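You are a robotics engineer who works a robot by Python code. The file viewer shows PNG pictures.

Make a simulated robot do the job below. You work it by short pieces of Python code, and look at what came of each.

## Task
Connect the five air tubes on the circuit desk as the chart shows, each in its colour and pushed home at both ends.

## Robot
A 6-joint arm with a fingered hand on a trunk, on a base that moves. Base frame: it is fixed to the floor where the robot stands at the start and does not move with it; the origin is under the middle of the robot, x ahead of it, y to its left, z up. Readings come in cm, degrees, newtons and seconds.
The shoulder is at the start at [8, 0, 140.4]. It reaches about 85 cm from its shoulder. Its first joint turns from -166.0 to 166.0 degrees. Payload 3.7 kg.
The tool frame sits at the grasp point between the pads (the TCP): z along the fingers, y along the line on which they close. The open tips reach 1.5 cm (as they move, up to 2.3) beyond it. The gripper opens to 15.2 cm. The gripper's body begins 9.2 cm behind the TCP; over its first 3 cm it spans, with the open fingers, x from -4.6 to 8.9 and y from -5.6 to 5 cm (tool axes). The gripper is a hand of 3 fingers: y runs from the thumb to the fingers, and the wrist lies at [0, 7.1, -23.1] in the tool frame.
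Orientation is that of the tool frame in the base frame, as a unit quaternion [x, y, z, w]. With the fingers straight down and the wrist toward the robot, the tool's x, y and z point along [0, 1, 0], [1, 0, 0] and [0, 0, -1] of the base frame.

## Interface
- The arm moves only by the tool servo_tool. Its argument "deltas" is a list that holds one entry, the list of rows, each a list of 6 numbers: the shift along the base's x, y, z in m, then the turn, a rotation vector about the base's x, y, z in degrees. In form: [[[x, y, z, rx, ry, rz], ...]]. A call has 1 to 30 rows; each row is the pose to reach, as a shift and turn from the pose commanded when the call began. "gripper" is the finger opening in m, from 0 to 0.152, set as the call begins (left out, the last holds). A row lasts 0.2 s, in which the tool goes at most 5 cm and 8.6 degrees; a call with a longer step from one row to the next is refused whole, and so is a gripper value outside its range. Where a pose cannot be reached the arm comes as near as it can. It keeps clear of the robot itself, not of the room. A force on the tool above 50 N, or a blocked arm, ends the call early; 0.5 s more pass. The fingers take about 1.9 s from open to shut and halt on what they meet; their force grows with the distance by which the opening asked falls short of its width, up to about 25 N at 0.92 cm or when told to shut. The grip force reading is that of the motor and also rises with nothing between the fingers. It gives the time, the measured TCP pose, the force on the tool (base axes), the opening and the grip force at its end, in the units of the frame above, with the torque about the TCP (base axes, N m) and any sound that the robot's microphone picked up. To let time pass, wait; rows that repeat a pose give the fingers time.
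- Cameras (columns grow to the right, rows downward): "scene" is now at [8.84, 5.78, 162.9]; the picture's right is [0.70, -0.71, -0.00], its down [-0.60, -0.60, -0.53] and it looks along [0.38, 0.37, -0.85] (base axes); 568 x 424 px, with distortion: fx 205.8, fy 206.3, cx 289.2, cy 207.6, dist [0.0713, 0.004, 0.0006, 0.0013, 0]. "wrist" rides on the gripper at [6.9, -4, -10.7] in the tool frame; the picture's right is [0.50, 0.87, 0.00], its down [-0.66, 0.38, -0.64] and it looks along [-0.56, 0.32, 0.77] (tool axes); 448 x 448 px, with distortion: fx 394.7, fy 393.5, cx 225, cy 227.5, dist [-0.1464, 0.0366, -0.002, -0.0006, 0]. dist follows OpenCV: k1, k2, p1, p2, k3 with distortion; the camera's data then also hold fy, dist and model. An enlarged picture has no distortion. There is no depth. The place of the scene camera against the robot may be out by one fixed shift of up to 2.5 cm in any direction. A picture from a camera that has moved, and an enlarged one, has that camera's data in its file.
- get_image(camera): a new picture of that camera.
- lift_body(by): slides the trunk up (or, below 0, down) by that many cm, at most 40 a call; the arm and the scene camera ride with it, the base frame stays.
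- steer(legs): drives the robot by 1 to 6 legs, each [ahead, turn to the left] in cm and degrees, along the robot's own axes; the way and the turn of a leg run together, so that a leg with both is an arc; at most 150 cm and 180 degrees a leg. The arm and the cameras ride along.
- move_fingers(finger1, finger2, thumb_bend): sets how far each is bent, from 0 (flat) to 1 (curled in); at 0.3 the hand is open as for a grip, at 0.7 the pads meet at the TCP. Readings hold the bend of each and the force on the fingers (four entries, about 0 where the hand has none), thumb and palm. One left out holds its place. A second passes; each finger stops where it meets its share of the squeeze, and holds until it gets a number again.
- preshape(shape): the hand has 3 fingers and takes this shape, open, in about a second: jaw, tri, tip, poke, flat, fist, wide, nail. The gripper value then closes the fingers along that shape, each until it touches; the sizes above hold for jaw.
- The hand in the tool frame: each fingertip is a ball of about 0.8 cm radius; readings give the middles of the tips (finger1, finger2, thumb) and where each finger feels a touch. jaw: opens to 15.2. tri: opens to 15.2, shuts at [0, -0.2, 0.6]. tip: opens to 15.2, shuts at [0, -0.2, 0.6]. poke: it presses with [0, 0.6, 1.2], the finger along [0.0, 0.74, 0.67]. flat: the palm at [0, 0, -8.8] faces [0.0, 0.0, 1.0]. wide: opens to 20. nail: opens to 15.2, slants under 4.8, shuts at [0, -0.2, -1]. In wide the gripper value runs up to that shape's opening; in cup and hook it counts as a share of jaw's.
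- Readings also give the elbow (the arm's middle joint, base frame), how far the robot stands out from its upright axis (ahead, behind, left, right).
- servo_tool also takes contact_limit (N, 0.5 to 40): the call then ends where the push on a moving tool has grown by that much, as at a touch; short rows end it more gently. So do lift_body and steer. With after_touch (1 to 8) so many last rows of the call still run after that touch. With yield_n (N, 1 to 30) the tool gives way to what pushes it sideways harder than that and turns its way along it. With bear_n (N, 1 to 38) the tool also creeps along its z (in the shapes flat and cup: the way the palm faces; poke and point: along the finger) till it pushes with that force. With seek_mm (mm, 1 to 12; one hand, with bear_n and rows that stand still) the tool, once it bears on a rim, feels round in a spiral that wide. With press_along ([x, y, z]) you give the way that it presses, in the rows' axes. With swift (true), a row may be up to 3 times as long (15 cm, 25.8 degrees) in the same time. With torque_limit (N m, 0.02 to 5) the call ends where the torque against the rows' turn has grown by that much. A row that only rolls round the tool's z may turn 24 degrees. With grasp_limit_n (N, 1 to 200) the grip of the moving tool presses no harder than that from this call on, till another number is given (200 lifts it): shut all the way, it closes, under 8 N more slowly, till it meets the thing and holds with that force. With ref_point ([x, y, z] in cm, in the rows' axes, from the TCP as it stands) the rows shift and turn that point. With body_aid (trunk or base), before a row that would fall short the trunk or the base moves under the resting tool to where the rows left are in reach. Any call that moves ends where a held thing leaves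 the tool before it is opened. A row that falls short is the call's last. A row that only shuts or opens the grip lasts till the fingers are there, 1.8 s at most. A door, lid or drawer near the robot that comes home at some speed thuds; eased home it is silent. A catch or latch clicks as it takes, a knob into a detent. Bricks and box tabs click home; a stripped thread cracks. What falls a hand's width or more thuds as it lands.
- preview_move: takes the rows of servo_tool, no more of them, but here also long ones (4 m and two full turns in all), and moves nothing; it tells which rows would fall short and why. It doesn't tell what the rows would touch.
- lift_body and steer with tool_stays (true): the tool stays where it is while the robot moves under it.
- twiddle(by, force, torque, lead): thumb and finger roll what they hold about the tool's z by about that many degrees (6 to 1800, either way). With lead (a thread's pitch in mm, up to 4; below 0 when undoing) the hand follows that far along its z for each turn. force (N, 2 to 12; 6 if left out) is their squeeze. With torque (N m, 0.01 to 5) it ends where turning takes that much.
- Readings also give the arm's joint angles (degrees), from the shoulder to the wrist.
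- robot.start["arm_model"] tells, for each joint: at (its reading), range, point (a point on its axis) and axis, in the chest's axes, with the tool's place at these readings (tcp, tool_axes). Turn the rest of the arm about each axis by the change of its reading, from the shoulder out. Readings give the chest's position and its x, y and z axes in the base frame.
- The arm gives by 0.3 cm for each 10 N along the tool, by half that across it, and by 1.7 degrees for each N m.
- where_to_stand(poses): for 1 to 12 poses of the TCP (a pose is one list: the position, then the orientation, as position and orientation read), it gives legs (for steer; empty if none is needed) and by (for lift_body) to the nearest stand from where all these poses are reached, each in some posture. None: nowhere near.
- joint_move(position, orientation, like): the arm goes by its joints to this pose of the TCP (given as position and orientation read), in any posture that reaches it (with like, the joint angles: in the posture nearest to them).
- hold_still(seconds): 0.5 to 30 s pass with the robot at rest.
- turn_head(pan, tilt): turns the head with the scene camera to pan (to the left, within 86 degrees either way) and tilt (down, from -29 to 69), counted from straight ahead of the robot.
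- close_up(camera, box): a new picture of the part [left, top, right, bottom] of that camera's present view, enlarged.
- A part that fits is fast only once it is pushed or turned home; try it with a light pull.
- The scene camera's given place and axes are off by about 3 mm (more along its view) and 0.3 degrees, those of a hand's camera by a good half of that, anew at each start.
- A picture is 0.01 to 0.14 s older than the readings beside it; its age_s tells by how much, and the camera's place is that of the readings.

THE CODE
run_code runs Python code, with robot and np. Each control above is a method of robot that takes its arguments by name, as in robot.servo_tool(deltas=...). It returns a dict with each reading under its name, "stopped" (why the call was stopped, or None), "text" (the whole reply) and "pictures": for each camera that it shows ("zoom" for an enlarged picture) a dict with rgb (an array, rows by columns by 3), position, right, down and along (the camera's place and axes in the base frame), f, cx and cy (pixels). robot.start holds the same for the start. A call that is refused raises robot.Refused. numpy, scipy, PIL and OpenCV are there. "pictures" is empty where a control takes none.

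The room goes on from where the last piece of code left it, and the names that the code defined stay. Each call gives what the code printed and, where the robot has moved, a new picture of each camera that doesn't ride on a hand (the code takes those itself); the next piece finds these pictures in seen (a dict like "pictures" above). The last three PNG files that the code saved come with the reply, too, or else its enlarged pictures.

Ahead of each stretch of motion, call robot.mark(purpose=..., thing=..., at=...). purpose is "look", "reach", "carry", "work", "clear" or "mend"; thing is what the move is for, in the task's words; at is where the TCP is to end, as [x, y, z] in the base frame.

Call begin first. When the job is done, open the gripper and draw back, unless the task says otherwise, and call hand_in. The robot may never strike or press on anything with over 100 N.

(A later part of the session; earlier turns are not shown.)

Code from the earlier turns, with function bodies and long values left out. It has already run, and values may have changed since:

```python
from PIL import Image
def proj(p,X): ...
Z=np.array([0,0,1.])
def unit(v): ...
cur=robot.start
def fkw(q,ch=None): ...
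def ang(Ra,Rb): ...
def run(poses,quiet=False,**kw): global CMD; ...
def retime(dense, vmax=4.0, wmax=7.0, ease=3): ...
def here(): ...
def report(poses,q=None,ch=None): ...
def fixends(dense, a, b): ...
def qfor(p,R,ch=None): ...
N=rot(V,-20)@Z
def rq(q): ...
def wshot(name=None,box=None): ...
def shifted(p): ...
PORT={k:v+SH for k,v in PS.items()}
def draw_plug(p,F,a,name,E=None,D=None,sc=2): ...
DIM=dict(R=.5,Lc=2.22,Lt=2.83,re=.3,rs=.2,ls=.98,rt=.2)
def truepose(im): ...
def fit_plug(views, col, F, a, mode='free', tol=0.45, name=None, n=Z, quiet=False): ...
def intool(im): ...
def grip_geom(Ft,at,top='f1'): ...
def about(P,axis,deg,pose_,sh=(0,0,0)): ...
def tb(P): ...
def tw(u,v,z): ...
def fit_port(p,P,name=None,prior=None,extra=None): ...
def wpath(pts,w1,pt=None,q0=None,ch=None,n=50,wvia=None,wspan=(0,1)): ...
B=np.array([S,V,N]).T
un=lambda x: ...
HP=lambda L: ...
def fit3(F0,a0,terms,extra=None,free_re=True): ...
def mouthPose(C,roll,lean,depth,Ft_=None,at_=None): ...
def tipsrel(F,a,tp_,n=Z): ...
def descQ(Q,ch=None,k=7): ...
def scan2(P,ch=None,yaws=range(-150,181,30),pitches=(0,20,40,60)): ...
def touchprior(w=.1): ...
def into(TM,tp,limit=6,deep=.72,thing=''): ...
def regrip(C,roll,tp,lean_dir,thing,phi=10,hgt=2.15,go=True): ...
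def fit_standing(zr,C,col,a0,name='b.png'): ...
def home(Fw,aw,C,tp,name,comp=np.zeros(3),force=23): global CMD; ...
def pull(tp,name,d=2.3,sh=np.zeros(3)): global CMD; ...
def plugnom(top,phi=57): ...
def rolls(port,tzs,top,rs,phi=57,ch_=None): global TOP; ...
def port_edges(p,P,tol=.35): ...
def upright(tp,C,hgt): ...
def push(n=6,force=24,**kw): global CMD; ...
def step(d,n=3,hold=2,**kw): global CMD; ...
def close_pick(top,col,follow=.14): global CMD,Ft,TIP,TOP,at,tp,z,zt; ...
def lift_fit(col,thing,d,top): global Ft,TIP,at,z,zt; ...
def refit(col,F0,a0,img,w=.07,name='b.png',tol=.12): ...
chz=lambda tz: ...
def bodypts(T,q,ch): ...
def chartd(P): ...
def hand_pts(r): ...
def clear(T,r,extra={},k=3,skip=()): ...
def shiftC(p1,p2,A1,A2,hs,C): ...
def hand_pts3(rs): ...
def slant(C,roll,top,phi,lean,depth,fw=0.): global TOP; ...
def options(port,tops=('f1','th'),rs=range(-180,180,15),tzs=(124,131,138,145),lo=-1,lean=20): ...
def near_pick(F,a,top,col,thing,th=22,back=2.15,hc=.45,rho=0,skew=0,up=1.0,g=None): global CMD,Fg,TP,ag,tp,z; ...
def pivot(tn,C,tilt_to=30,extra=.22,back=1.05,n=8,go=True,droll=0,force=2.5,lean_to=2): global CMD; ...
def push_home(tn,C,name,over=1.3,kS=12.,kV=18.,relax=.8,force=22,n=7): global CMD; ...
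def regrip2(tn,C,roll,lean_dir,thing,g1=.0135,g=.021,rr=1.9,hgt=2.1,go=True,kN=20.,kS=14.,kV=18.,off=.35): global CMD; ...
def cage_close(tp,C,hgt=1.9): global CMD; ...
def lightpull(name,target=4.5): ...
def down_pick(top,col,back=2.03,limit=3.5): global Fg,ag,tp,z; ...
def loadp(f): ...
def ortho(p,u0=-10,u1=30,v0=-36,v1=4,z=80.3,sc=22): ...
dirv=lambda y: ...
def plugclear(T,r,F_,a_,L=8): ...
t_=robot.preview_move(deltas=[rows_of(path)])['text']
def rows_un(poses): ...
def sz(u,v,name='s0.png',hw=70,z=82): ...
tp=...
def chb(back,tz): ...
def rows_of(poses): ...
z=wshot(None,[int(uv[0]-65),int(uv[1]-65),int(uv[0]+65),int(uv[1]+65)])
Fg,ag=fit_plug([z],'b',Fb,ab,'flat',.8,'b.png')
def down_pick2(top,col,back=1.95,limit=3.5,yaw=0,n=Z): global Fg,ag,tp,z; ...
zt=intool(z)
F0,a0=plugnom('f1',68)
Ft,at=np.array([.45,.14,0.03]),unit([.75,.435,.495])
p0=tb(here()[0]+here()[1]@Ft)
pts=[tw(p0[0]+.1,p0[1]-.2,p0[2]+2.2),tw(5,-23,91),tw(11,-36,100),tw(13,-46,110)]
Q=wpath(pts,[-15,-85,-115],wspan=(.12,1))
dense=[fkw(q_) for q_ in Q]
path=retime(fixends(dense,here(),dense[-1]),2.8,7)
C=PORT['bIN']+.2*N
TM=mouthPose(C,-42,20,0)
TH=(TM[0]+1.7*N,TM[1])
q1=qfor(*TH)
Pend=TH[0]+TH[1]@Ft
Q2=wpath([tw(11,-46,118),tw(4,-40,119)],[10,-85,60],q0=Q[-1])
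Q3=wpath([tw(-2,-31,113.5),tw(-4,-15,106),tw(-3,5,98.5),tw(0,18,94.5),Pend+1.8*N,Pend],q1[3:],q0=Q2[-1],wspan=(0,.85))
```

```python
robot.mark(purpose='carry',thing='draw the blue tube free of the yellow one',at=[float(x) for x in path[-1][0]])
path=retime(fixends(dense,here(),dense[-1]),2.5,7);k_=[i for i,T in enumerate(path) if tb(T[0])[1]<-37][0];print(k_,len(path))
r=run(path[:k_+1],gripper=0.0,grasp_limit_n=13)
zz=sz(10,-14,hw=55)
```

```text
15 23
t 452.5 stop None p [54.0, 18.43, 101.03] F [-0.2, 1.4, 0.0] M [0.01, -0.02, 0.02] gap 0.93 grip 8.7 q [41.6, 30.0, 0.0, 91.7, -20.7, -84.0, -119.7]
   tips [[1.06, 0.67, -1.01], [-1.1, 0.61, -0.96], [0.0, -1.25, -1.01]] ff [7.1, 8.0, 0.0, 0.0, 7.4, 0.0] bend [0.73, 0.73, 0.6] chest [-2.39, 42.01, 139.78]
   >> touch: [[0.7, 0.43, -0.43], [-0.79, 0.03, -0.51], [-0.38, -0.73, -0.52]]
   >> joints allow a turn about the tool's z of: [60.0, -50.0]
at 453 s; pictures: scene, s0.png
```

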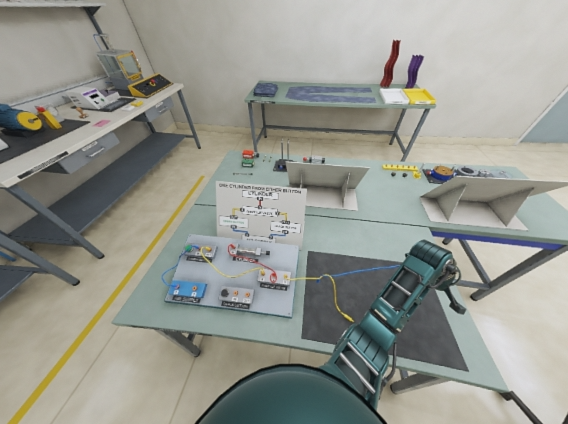

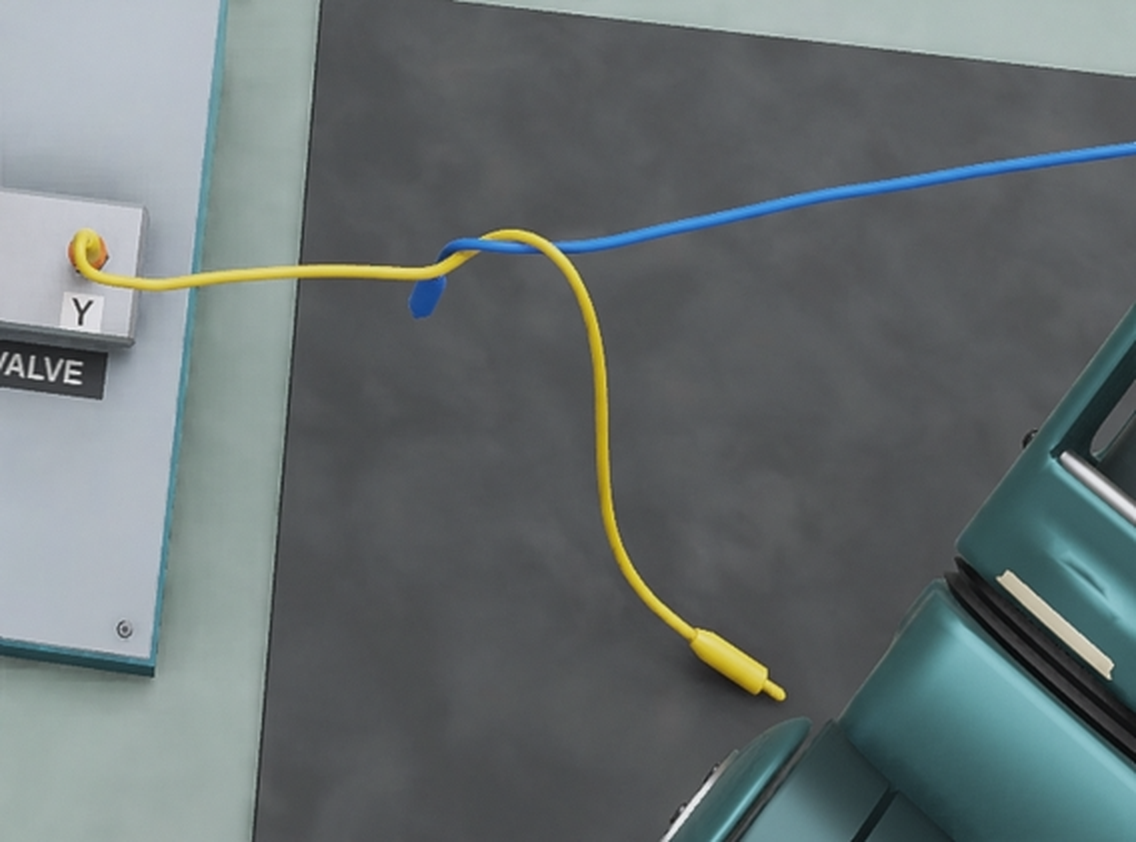

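```python
pts=[tw(12,-43,99),tw(12.5,-50,97)]
Q=wpath(pts,[-15,-80,-112],wspan=(0,1));descQ(Q,k=4)
dense=[fkw(q_) for q_ in Q];path=retime(fixends(dense,here(),dense[-1]),1.7,7);t_=robot.preview_move(deltas=[rows_of(path)])['text'];print(t_[:200])
if t_.startswith('every'):
    r=run(path);zz=sz(10,-20,hw=60)
```

```text
Traceback (most recent call last):
  File "code361", line 2, in <module>
    Q=wpath(pts,[-15,-80,-112],wspan=(0,1));descQ(Q,k=4)
  File "code79", line 10, in wpath
    if er>.1: raise ValueError(f'position error {er:.1f}')
              ^^^^^^^^^^^^^^^^^^^^^^^^^^^^^^^^^^^^^^^^^^^^
ValueError: position error 4.9
at 453 s; pictures: none, as the robot has not moved
```

```python
pts=[tw(11,-43,99),tw(10.5,-50,97.5)]
Q=wpath(pts,[-15,-62,-108],wspan=(0,1));descQ(Q,k=4)
dense=[fkw(q_) for q_ in Q];path=retime(fixends(dense,here(),dense[-1]),1.7,7);t_=robot.preview_move(deltas=[rows_of(path)])['text'];print(t_[:200])
if t_.startswith('every'):
    r=run(path);zz=sz(10,-20,hw=60)
```

```text
(42, 30, 92, -21, -84, -120) plug [ 11.1 -37.3 100.9] yaw 132 g(fwd,lat,up) [ 0.72 -0.23 -0.65] wrist [  3. -31. 123.] low z 100.8
(46, 32, 84, -19, -78, -116) plug [ 11.1 -41.3  99.5] yaw 125 g(fwd,lat,up) [ 0.73 -0.27 -0.62] wrist [  3. -34. 121.] low z 99.2
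(50, 33, 77, -17, -69, -112) plug [ 10.9 -45.4  98.4] yaw 115 g(fwd,lat,up) [ 0.77 -0.32 -0.55] wrist [  1. -38. 119.] low z 97.8
(54, 39, 65, -15, -62, -108) plug [ 10.5 -50.   97.5] yaw 106 g(fwd,lat,up) [ 0.76 -0.38 -0.53] wrist [  0. -42. 118.] low z 96.8
every row is in reach
fingertips at the last pose, as now bent (base frame): [[54.3, 6.4, 98.1], [56.1, 5.9, 99.3], [55.0, 4.3, 98.4]]
t 455.9 stop None p [55.63, 5.7, 97.67] F [0.6, -0.3, 0.4] M [-0.02, 0.01, -0.01] gap 0.89 grip 9.1 q [54.3, 38.8, 0.0, 64.5, -15.3, -62.0, -107.7]
   tips [[1.06, 0.67, -1.01], [-1.1, 0.61, -0.96], [0.0, -1.25, -1.01]] ff [8.1, 7.7, 0.1, 0.0, 7.7, 0.1] bend [0.73, 0.73, 0.6] chest [-2.41, 42.02, 139.79]
   >> touch: [[0.52, 0.35, -0.36], [-0.79, 0.02, -0.52], [-0.37, -0.69, -0.51]]
   >> joints allow a turn about the tool's z of: [60.0, -40.0]
   >> heard: thud
at 457 s; pictures: scene, s0.png
```

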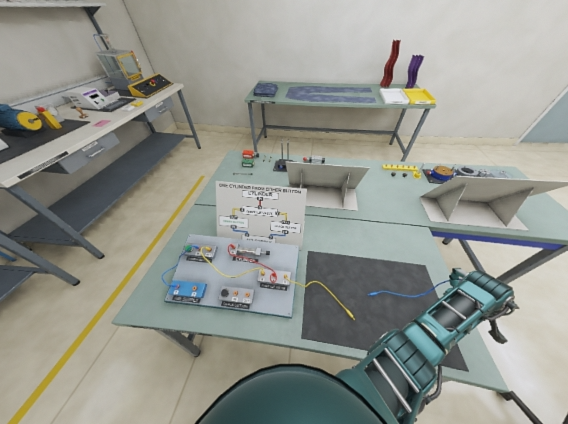

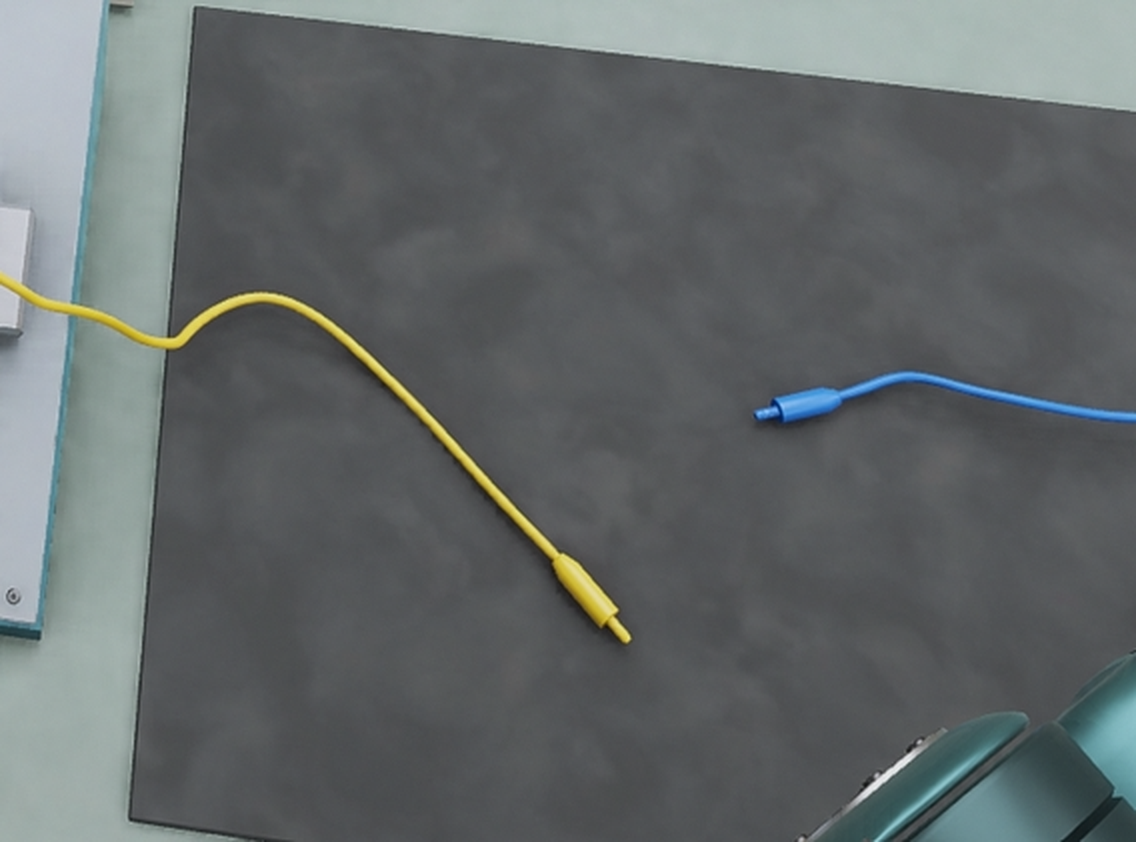

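```python
Image.fromarray(ortho(shifted(zz),v0=-40,v1=0)).save('b.png')
Q2=wpath([tw(10,-46,108),tw(6,-42,117),tw(0,-39,118.5)],[10,-108,110],wvia=[-5,-85,-10],n=70);descQ(Q2,k=9)
Q3=wpath([tw(-3,-33,113.5),tw(-4,-17,105),tw(-3,3,98.5),tw(0,17,94.5),Pend+1.8*N,Pend],q1[3:],q0=Q2[-1],wvia=[35,-104,128],wspan=(0,.88),n=70);descQ(Q3,k=12)
```

```text
(54, 39, 64, -15, -62, -108) plug [ 10.4 -50.2  97.6] yaw 106 g(fwd,lat,up) [ 0.76 -0.38 -0.53] wrist [  0. -42. 118.] low z 96.9
(55, 31, 81, -14, -66, -94) plug [ 10.5 -48.9 100.9] yaw 80 g(fwd,lat,up) [ 0.77 -0.54 -0.35] wrist [ -2. -39. 119.] low z 99.6
(54, 24, 93, -12, -71, -71) plug [ 10.4 -47.4 104.5] yaw 52 g(fwd,lat,up) [ 0.58 -0.78 -0.21] wrist [ -5. -36. 119.] low z 101.1
(53, 20, 102, -9, -77, -45) plug [ 10.  -46.2 107.6] yaw 34 g(fwd,lat,up) [ 0.26 -0.95 -0.18] wrist [ -6. -33. 120.] low z 101.8
(49, 17, 111, -5, -85, -12) plug [  9.3 -44.7 111.3] yaw 15 g(fwd,lat,up) [-0.19 -0.94 -0.27] wrist [ -6. -29. 121.] low z 105.3
(45, 17, 119, -1, -92, 24) plug [  7.7 -43.3 115. ] yaw -12 g(fwd,lat,up) [-0.55 -0.69 -0.47] wrist [ -6. -26. 125.] low z 108.8
(42, 20, 124, 3, -98, 56) plug [  6. -42. 117.] yaw -48 g(fwd,lat,up) [-0.64 -0.33 -0.69] wrist [ -5. -24. 128.] low z 112.2
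(43, 25, 129, 7, -104, 87) plug [  3.4 -40.5 118. ] yaw -82 g(fwd,lat,up) [-0.5   0.03 -0.87] wrist [ -6. -23. 132.] low z 115.7
(46, 27, 135, 10, -108, 110) plug [  0.  -39.  118.5] yaw -101 g(fwd,lat,up) [-0.28  0.25 -0.93] wrist [ -9. -23. 134.] low z 116.2
(46, 27, 135, 10, -108, 110) plug [  0.  -39.  118.5] yaw -101 g(fwd,lat,up) [-0.28  0.25 -0.93] wrist [ -9. -23. 134.] low z 116.2
(46, 19, 141, 13, -108, 114) plug [ -2.2 -35.3 115.2] yaw -101 g(fwd,lat,up) [-0.21  0.27 -0.94] wrist [-12. -21. 132.] low z 113.2
(45, 11, 147, 17, -108, 119) plug [ -3.4 -30.7 112. ] yaw -99 g(fwd,lat,up) [-0.1   0.27 -0.96] wrist [-14. -18. 130.] low z 110.3
(42, 4, 150, 22, -107, 123) plug [ -3.9 -24.9 108.7] yaw -95 g(fwd,lat,up) [ 0.02  0.26 -0.96] wrist [-15. -16. 128.] low z 107.4
(37, -3, 151, 29, -105, 127) plug [ -4.  -17.6 105.3] yaw -86 g(fwd,lat,up) [ 0.17  0.24 -0.96] wrist [-16. -13. 126.] low z 104.6
(31, -8, 150, 36, -104, 128) plug [ -4.  -11.2 102.9] yaw -77 g(fwd,lat,up) [ 0.29  0.22 -0.93] wrist [-15. -11. 124.] low z 102.6
(24, -11, 147, 42, -101, 127) plug [ -3.9  -4.5 100.7] yaw -65 g(fwd,lat,up) [ 0.4   0.23 -0.89] wrist [-14.  -9. 122.] low z 100.6
(16, -12, 140, 49, -96, 126) plug [-3.2  2.  98.8] yaw -52 g(fwd,lat,up) [ 0.5   0.27 -0.82] wrist [-12.  -7. 119.] low z 98.7
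(6, -9, 129, 56, -90, 122) plug [-1.7  9.3 96.8] yaw -37 g(fwd,lat,up) [ 0.59  0.34 -0.74] wrist [ -8.  -4. 116.] low z 96.8
(-2, -4, 118, 61, -85, 119) plug [-0.4 15.2 95.2] yaw -26 g(fwd,lat,up) [ 0.64  0.38 -0.67] wrist [ -5.  -1. 113.] low z 95.0
(-9, 3, 104, 64, -82, 117) plug [ 0.9 20.6 92.9] yaw -19 g(fwd,lat,up) [ 0.7   0.36 -0.61] wrist [ -0.   4. 110.] low z 92.5
(-12, 12, 85, 64, -82, 117) plug [ 2.2 22.8 89.2] yaw -22 g(fwd,lat,up) [ 0.8   0.23 -0.56] wrist [  5.   7. 107.] low z 88.6
at 457 s; pictures: b.png
```

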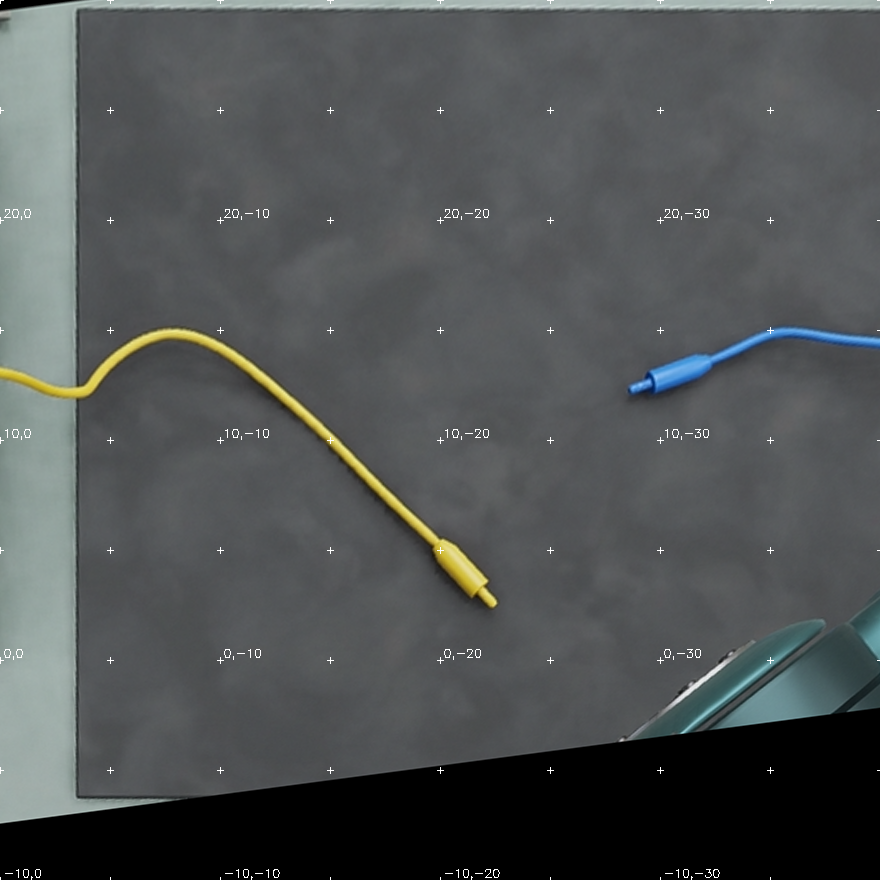

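```python
Q3=wpath([tw(-2.5,-33,112),tw(-2,-18,102.5),tw(-.8,0,97),tw(.5,16,94),Pend+1.8*N,Pend],q1[3:],q0=Q2[-1],wvia=[35,-106,128],wspan=(0,.88),n=70);print(rq(Q3.max(0)),rq(Q3.min(0)))
dense=[fkw(q_) for q_ in Q2];path=retime(fixends(dense,here(),dense[-1]),2.8,8);report(path)
robot.mark(purpose='carry',thing='blue tube to black button IN',at=[float(x) for x in TH[0]])
print(robot.preview_move(deltas=[rows_of(path[:30])])['text'][:200])
r=run(path[:18]);r=run(path[18:])
zz=sz(0,-30,hw=75,z=92);w=wshot('a.png')
```

```text
(46, 27, 143, 64, -82, 128) (-12, -6, 85, 10, -108, 110)
31 rows; qmin [  42.   17.   67.  -15. -108. -107.] qmax [ 55.  38. 135.  10. -62. 110.] end [  46.   27.  135.   10. -108.  110.] maxstep 8.3
every row is in reach
fingertips at the last pose, as now bent (base frame): [[42.7, 14.5, 119.7], [41.9, 15.8, 118.1], [43.9, 16.0, 118.6]]
t 460.5 stop None p [51.36, 11.39, 114.09] F [-0.1, -0.2, -0.4] M [0.0, -0.03, 0.01] gap 0.88 grip 9.0 q [46.0, 17.1, 0.0, 117.4, -1.5, -91.1, 17.0]
   tips [[1.11, 0.51, -0.97], [-0.93, 0.61, -1.0], [0.0, -1.25, -1.01]] ff [8.1, 7.5, 0.0, 0.0, 7.6, 0.0] bend [0.73, 0.73, 0.6] chest [-2.42, 42.05, 139.79]
   >> touch: [[0.53, 0.24, -0.34], [-0.78, -0.07, -0.55], [-0.45, -0.69, -0.52]]
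   >> joints allow a turn about the tool's z of: [130.0, -200.0]
t 463.9 stop None p [42.69, 14.91, 118.09] F [-1.1, -0.4, 0.2] M [0.02, 0.04, 0.02] gap 0.85 grip 9.3 q [46.0, 26.5, 0.0, 134.7, 10.6, -108.0, 110.0]
   tips [[1.11, 0.51, -0.97], [-0.93, 0.61, -1.0], [0.0, -1.25, -1.01]] ff [8.1, 7.6, 0.1, 0.0, 7.5, 0.0] bend [0.73, 0.73, 0.6] chest [-2.41, 42.04, 139.79]
   >> touch: [[0.56, 0.29, -0.3], [-0.81, 0.05, -0.53], [-0.38, -0.69, -0.5]]
   >> joints allow a turn about the tool's z of: [60.0, -10.0]
at 465 s; pictures: scene, s0.png, a.png
```

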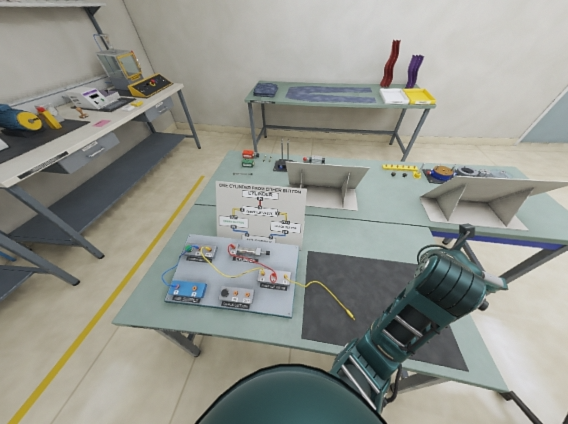

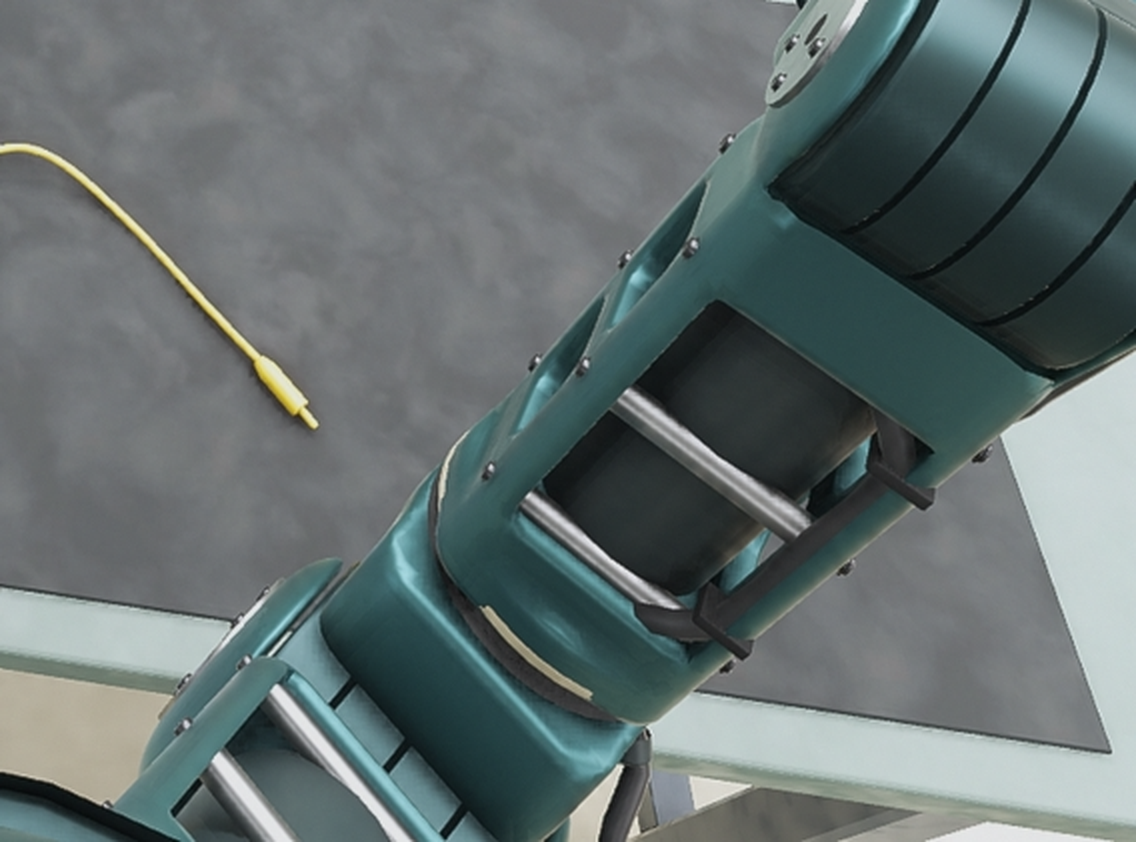

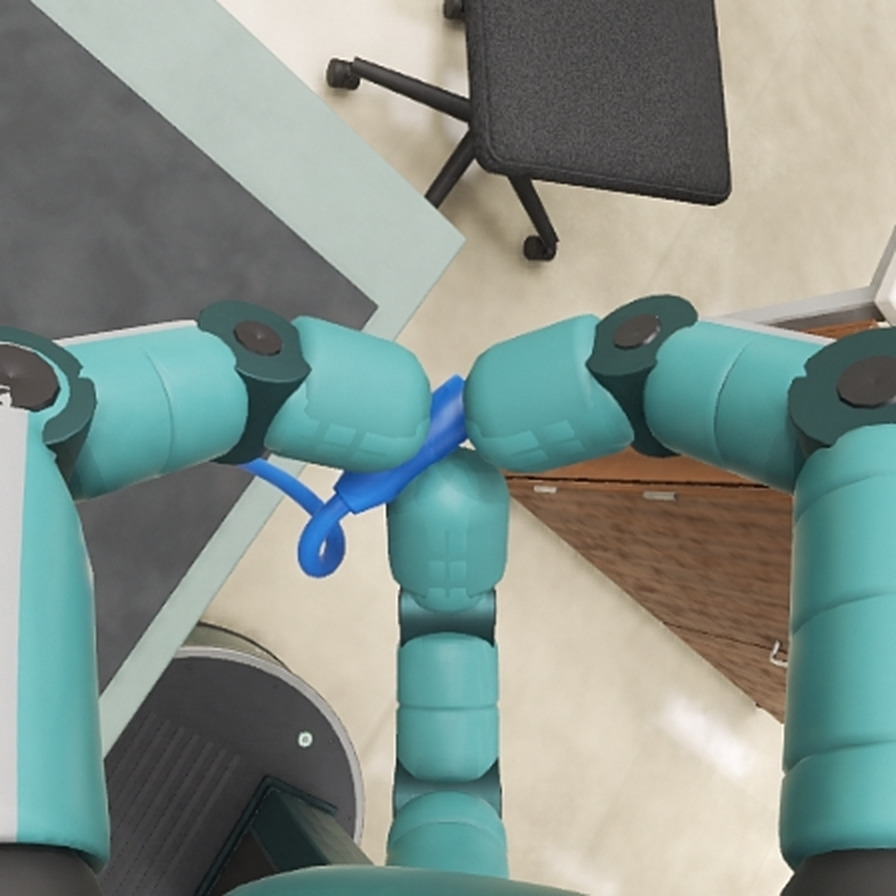

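```python
dense=[fkw(q_) for q_ in Q3];path=retime(fixends(dense,here(),TH),2.6,7.5);report(path);print(robot.preview_move(deltas=[rows_of(path[:30])])['text'][:200])
k_=[i for i,T in enumerate(path) if tb(T[0])[1]>-3][0];print(k_,len(path))
r=run(path[:k_+1]);zz=sz(2,-18,hw=65);Image.fromarray(ortho(shifted(zz),v0=-40,v1=0)).save('b.png')
```

```text
31 rows; qmin [ -12.   -6.   85.   10. -108.  110.] qmax [ 46.  26. 143.  64. -82. 128.] end [-12.  12.  85.  64. -82. 117.] maxstep 6.8
every row is in reach
fingertips at the last pose, as now bent (base frame): [[33.3, 74.6, 90.3], [31.3, 74.4, 90.7], [32.2, 76.1, 91.3]]
18 31
t 469.2 stop None p [33.93, 51.83, 97.3] F [0.6, -0.1, -0.6] M [0.01, 0.01, 0.0] gap 0.81 grip 9.3 q [19.5, -5.8, 0.0, 133.2, 47.7, -99.4, 126.2]
   tips [[1.11, 0.51, -0.97], [-0.93, 0.61, -1.0], [0.0, -1.25, -1.01]] ff [6.8, 8.1, 0.0, 0.0, 8.2, 0.1] bend [0.73, 0.73, 0.6] chest [-2.41, 42.04, 139.79]
   >> touch: [[0.59, 0.33, -0.25], [-0.85, -0.03, -0.46], [-0.42, -0.7, -0.52]]
   >> joints allow a turn about the tool's z of: [40.0, -20.0]
at 469 s; pictures: scene, s0.png, b.png
```

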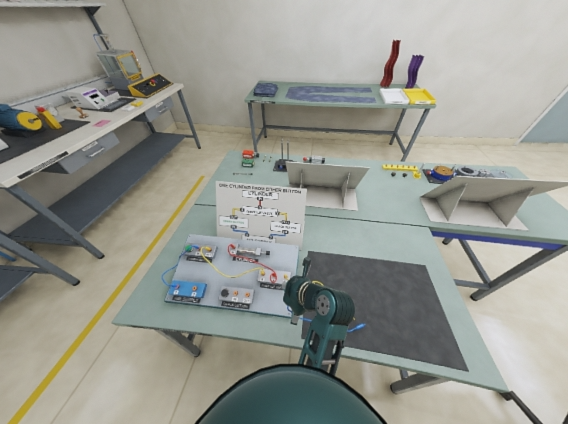

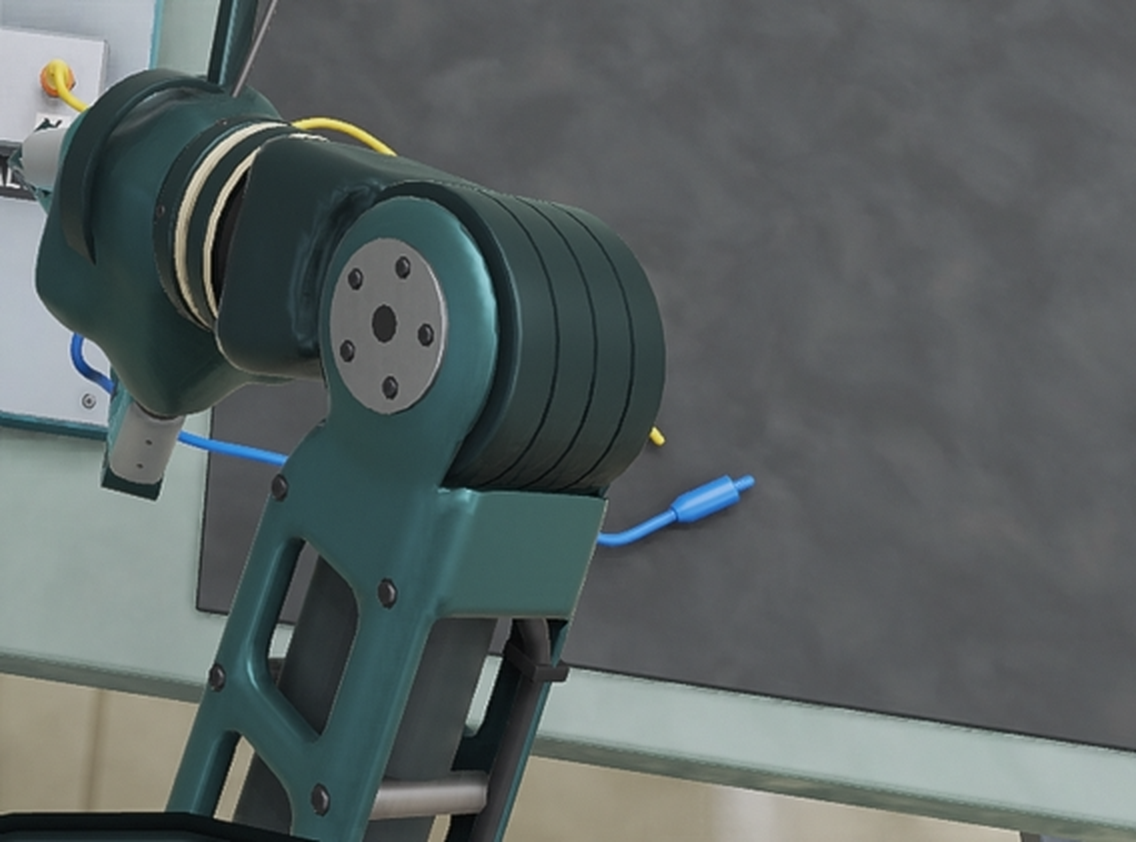

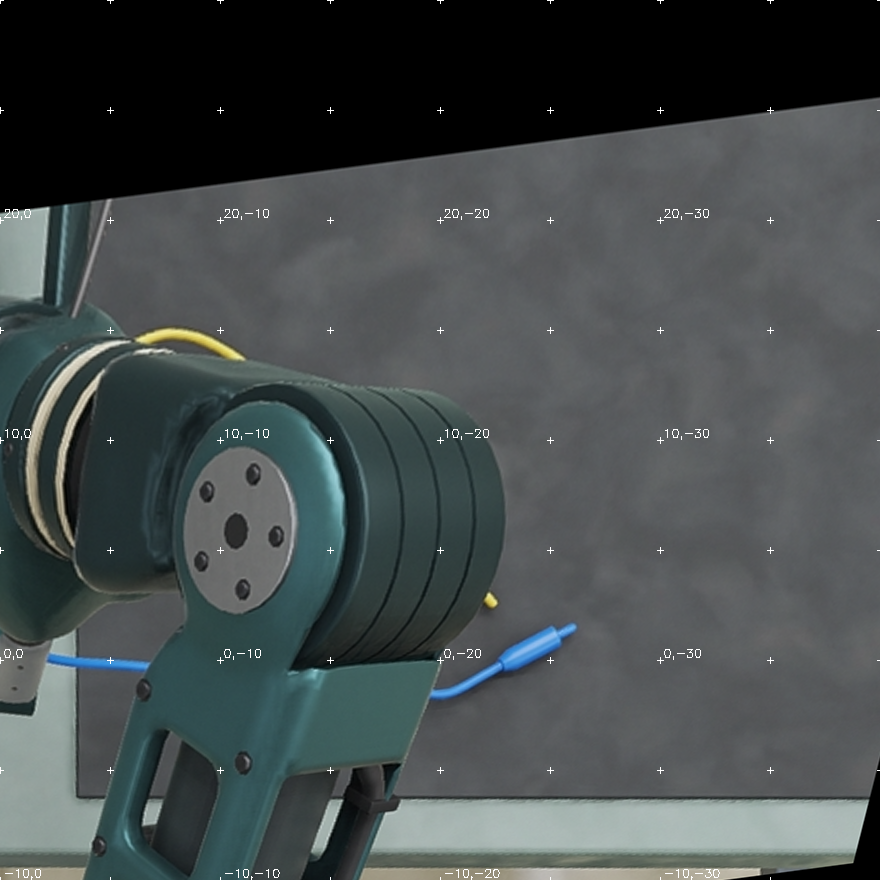

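```python
r=run(path[k_+1:]);w=wshot('a.png');zz=sz(3,5,hw=60)
```

```text
t 472.2 stop None p [32.16, 75.59, 89.44] F [0.3, -0.1, 0.4] M [0.0, 0.03, -0.01] gap 0.81 grip 9.4 q [-11.5, 11.8, 0.0, 85.2, 64.6, -82.3, 116.6]
   tips [[1.11, 0.51, -0.97], [-0.93, 0.61, -1.0], [0.0, -1.25, -1.01]] ff [7.4, 8.9, 0.0, 0.0, 10.2, 0.0] bend [0.73, 0.74, 0.6] chest [-2.4, 42.06, 139.79]
   >> touch: [[0.6, 0.31, -0.32], [-0.75, -0.04, -0.52], [-0.38, -0.72, -0.56]]
   >> joints allow a turn about the tool's z of: [40.0, -60.0]
at 472 s; pictures: scene, a.png, s0.png
```

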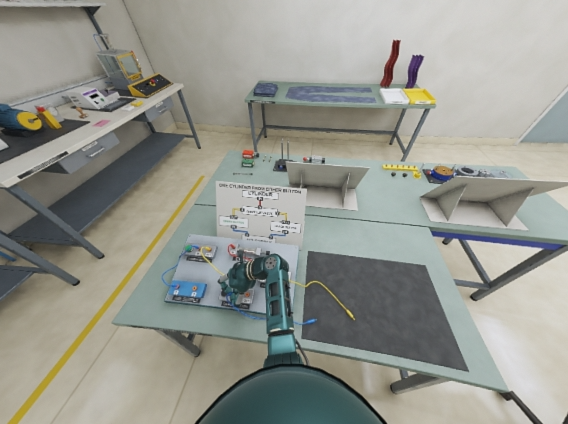

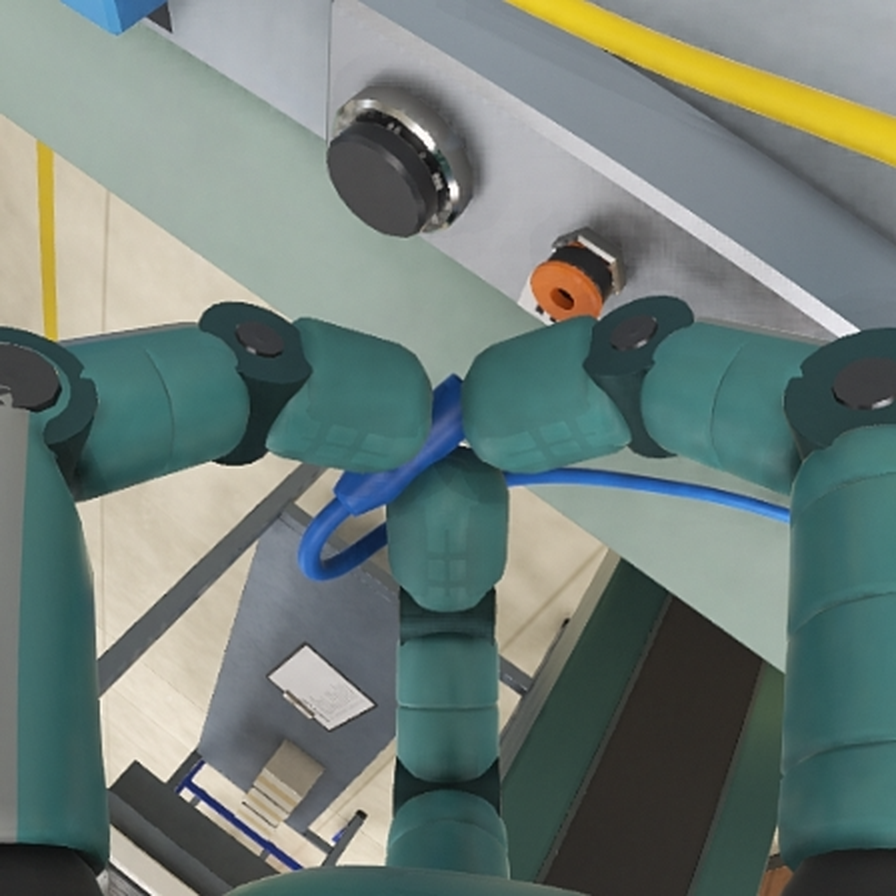

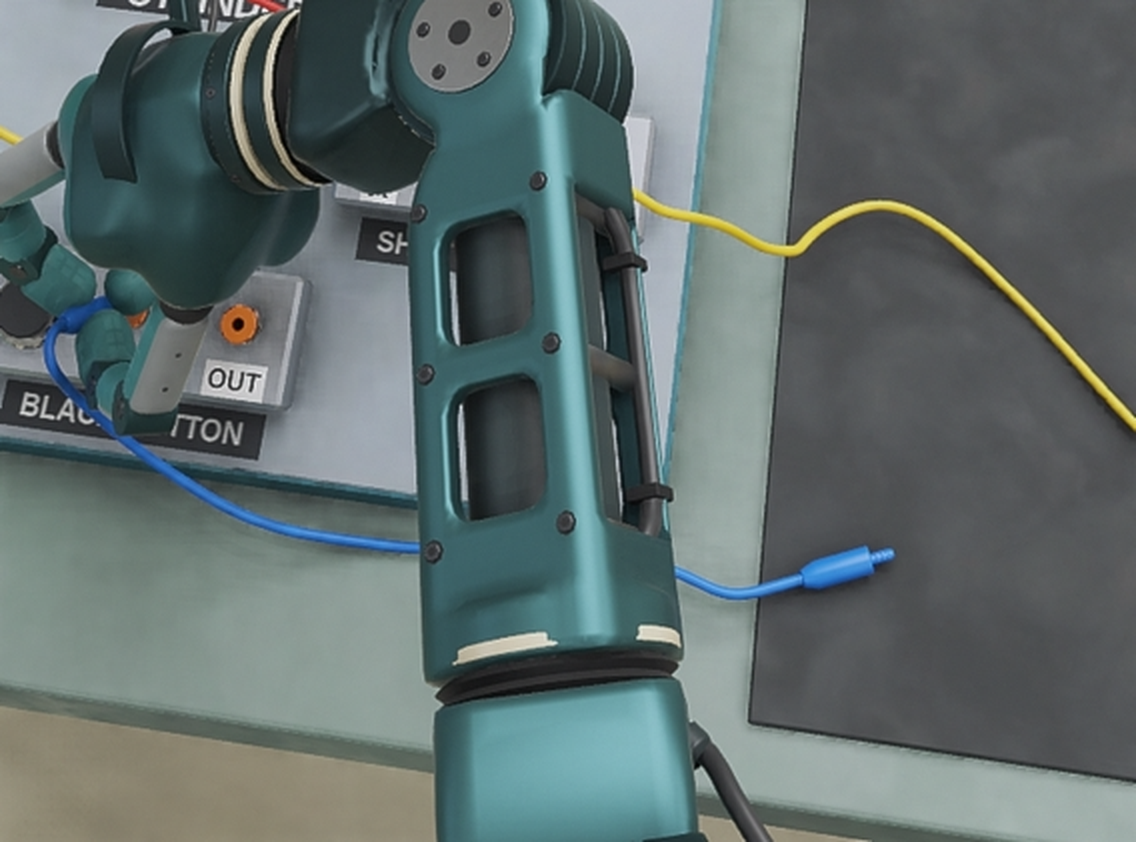

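```python
z1=wshot('a.png',[160,225,205,270]);z2=wshot('c.png',[205,175,250,220]);zp=wshot(None,[253,102,323,172]);tp=truepose(zp)
Pp=fit_port(zp,PORT['bIN'],'b.png');print((Pp-PORT['bIN'])@B)
```

```text
port [33.754 75.42  86.986] moved [-0.076 -0.093  0.289] n 478 rms 0.81 sd 0.019
[ 0.011 -0.076  0.303]
at 472 s; pictures: a.png, c.png, b.png
```

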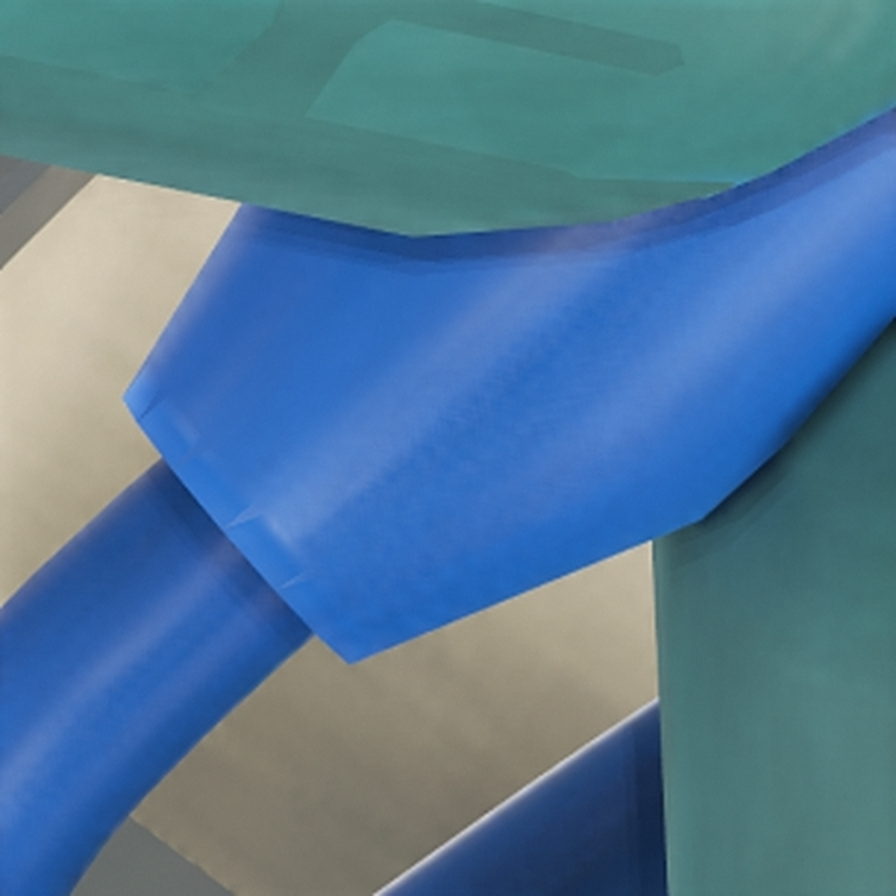

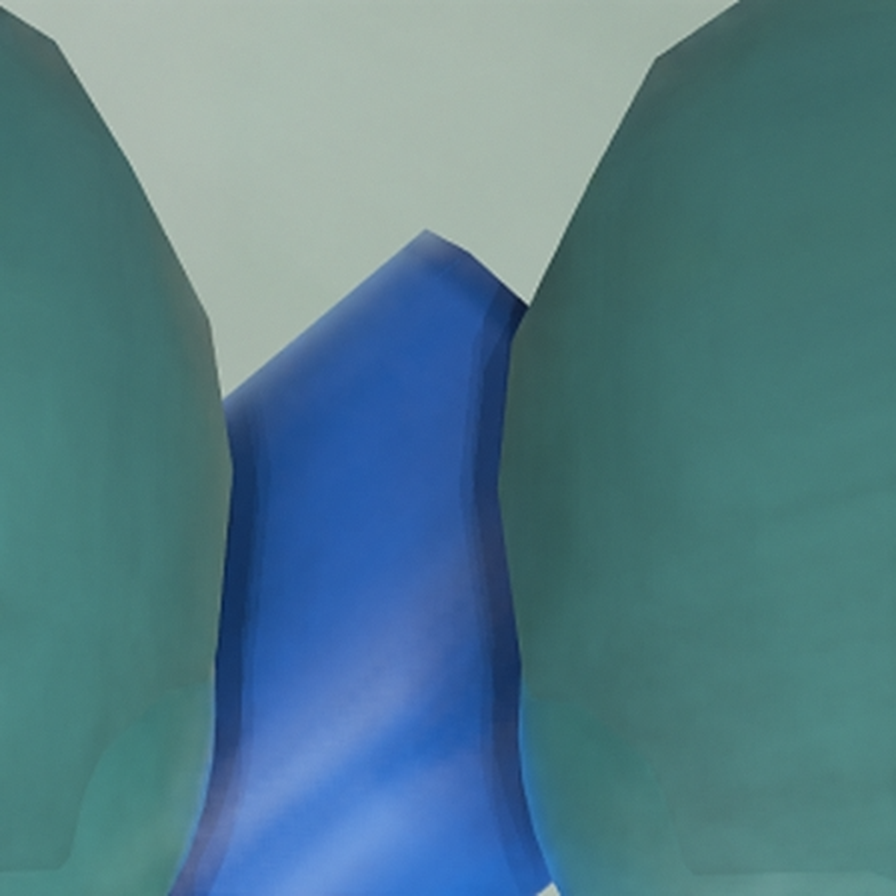

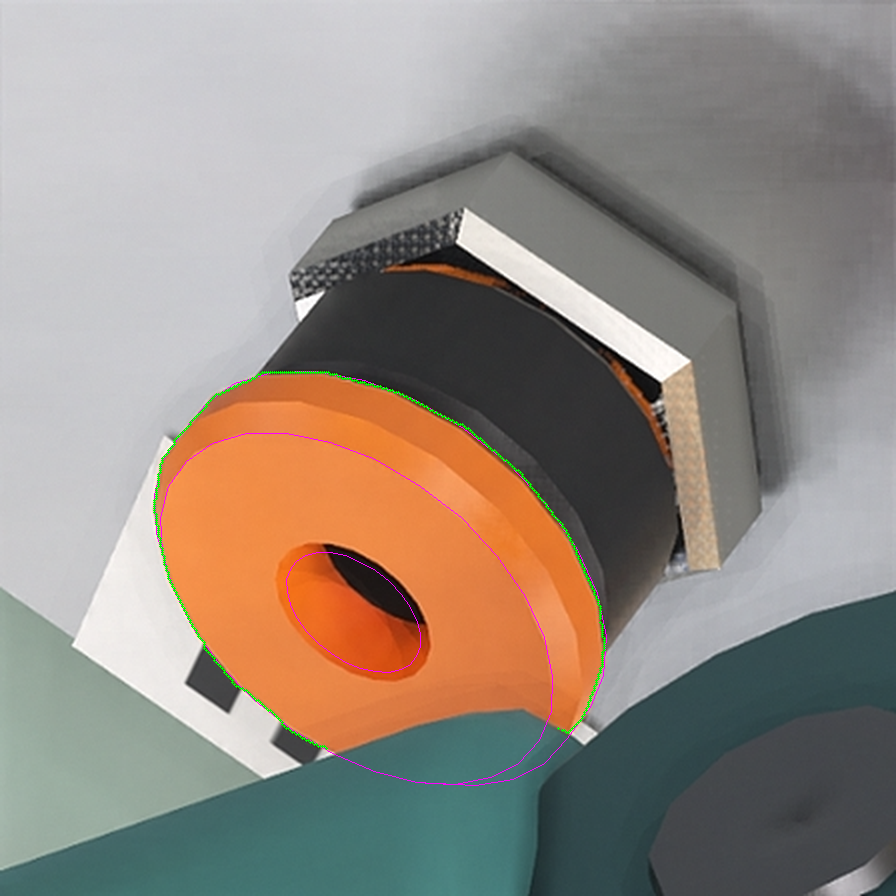

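```python
t1,t2=intool(z1),intool(z2)
S1=HP([(241,203),(210,255),(180,305),(150,355),(123,399),(351,663),(420,635),(510,598),(600,562),(651,541),(703,519)])
R1=HP([(140,425),(163,459),(195,495),(226,535),(275,591),(315,631)])
S2=HP([(224,401),(275,358),(325,315),(380,269),(426,229),(470,253),(500,281),(527,307),(552,882),(536,893)])
Ft,at=fit3(Ft,at,[(t1,S1,.8,'s'),(t1,R1,.8,'c'),(t2,S2,.8,'s')],touchprior(.12));grip_geom(Ft,at,'f1');TIP=Ft+DIM['ls']*at
draw_plug(t1,Ft,at,'a.png',S1)
C=Pp;print('tip now',(tp[0]+tp[1]@TIP-C)@B,'axis',(tp[1]@at)@B)
TM=mouthPose(C,-43,19.5,0);print(rq(qfor(*TM)),'turn',ang(TM[1],tp[1]),clear((TM[0]-.3*N,TM[1]),1.2,k=5))
```

```text
[ 1.4  0.5 -0.2 -0.9  0.6  0.1 -0.6 -0.2  0.7  0.8  0.7 -0.3  0.6 -1.1  0.   0.3 -0.6 -0.7 -0.7 -0.3 -0.4 11.3  2.4 -0.6 -1.3 -0.4 -1.6  0.  -0.9 -0.4  0.
 -0.7] sd [0.002 0.021 0.013 0.008 0.005]
plug in tool [ 0.44   0.134 -0.012] [0.773 0.432 0.465] phi 62.3 lat -0.10 yaw -0.7
   f1 (fwd,lat,up) [ 0.235 -0.034  1.205]
   f2 (fwd,lat,up) [-1.312  1.071  0.458]
   th (fwd,lat,up) [-1.402 -1.004  0.361]
   touch f1 [0.057 0.064 0.379]
   touch f2 [-1.231  0.431 -0.061]
   touch th [-1.257 -0.344 -0.052]
tip now [ 0.089 -0.011  1.606] axis [ 0.288 -0.233 -0.929]
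(-11, 15, 77, 66, -82, 114) turn 2.719410092240979 [(0.16, 'f1t', 'bIN'), (0.5, 'f1k', 'blk'), (0.97, 'f1k', 'bOUT'), (1.69, 'f1m', 'shu'), (1.78, 'f1p', 'X')]
at 472 s; pictures: a.png
```

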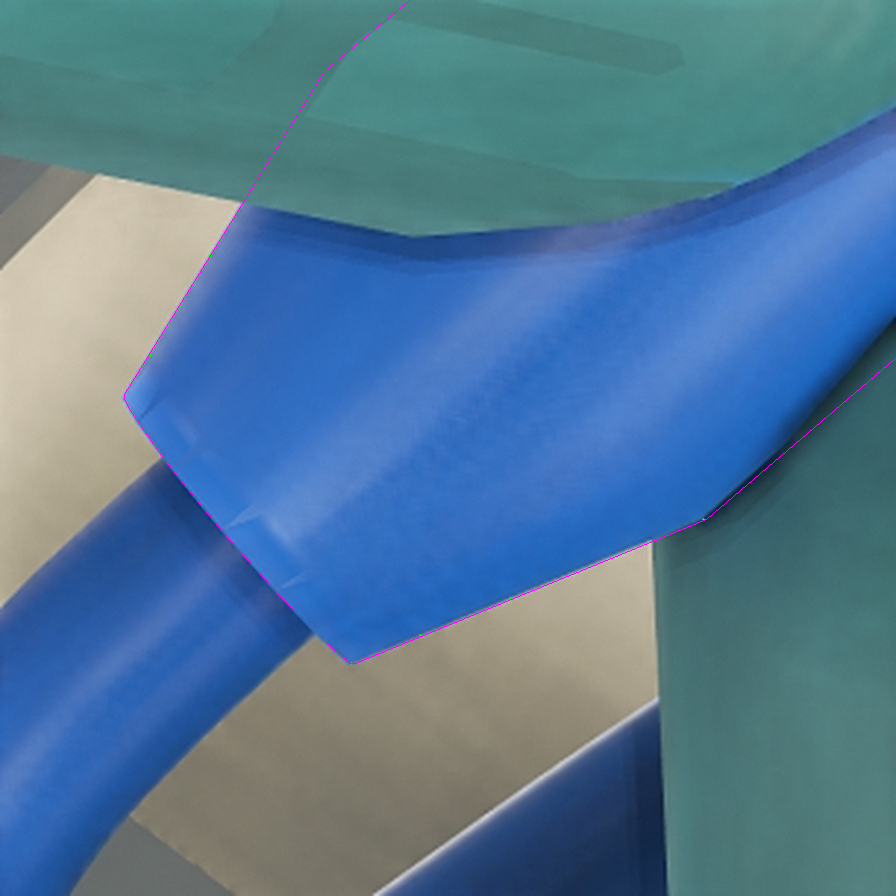

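```python
TM=mouthPose(C,-41,21,0);CMD=tp;print(clear((TM[0]-.3*N,TM[1]),1.2,k=6))
r=into(TM,tp,limit=3.5,deep=.5,thing='blue plug into black button IN')
zn=wshot('b.png',[205,140,295,230]);tn=truepose(zn);print('tip',(tn[0]+tn[1]@TIP-C)@B,'axis',(tn[1]@at)@B)
z1=wshot('a.png',[155,228,200,273]);z2=wshot('c.png',[205,175,250,220])
```

```text
[(0.18, 'f1t', 'bIN'), (0.58, 'f1k', 'blk'), (1.07, 'f1k', 'bOUT'), (1.84, 'tht', 'bbut'), (1.87, 'f1m', 'shu'), (2.03, 'f1p', 'X')]
t 475.0 stop stopped in row 10: the force on the tool changed by as much as was asked; the commanded pose now lies on the row's line, as far along as the tool got p [32.88, 75.62, 87.55] F [0.4, 0.8, 0.2] M [0.02, -0.01, -0.01] gap 0.76 grip 13.1 q [-12.0, 14.9, 0.0, 77.8, 63.6, -82.4, 113.9]
   tips [[1.03, 0.54, -0.96], [-0.93, 0.61, -1.0], [0.0, -1.25, -1.01]] ff [10.1, 11.6, 0.1, 0.0, 12.6, 0.1] bend [0.74, 0.74, 0.6] chest [-2.42, 42.05, 139.78]
   >> touch: [[0.61, 0.32, -0.3], [-0.72, -0.02, -0.48], [-0.4, -0.73, -0.5]]
   >> joints allow a turn about the tool's z of: [50.0, -60.0]
   >> stopped in row 10: the force on the tool changed by as much as was asked; the commanded pose now lies on the row's line, as far along as the tool got
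F [ 0.588  0.703 -0.001]
tip [-0.137  0.141 -0.266] axis [ 0.271 -0.243 -0.931]
at 475 s; pictures: scene, b.png, a.png, c.png
```

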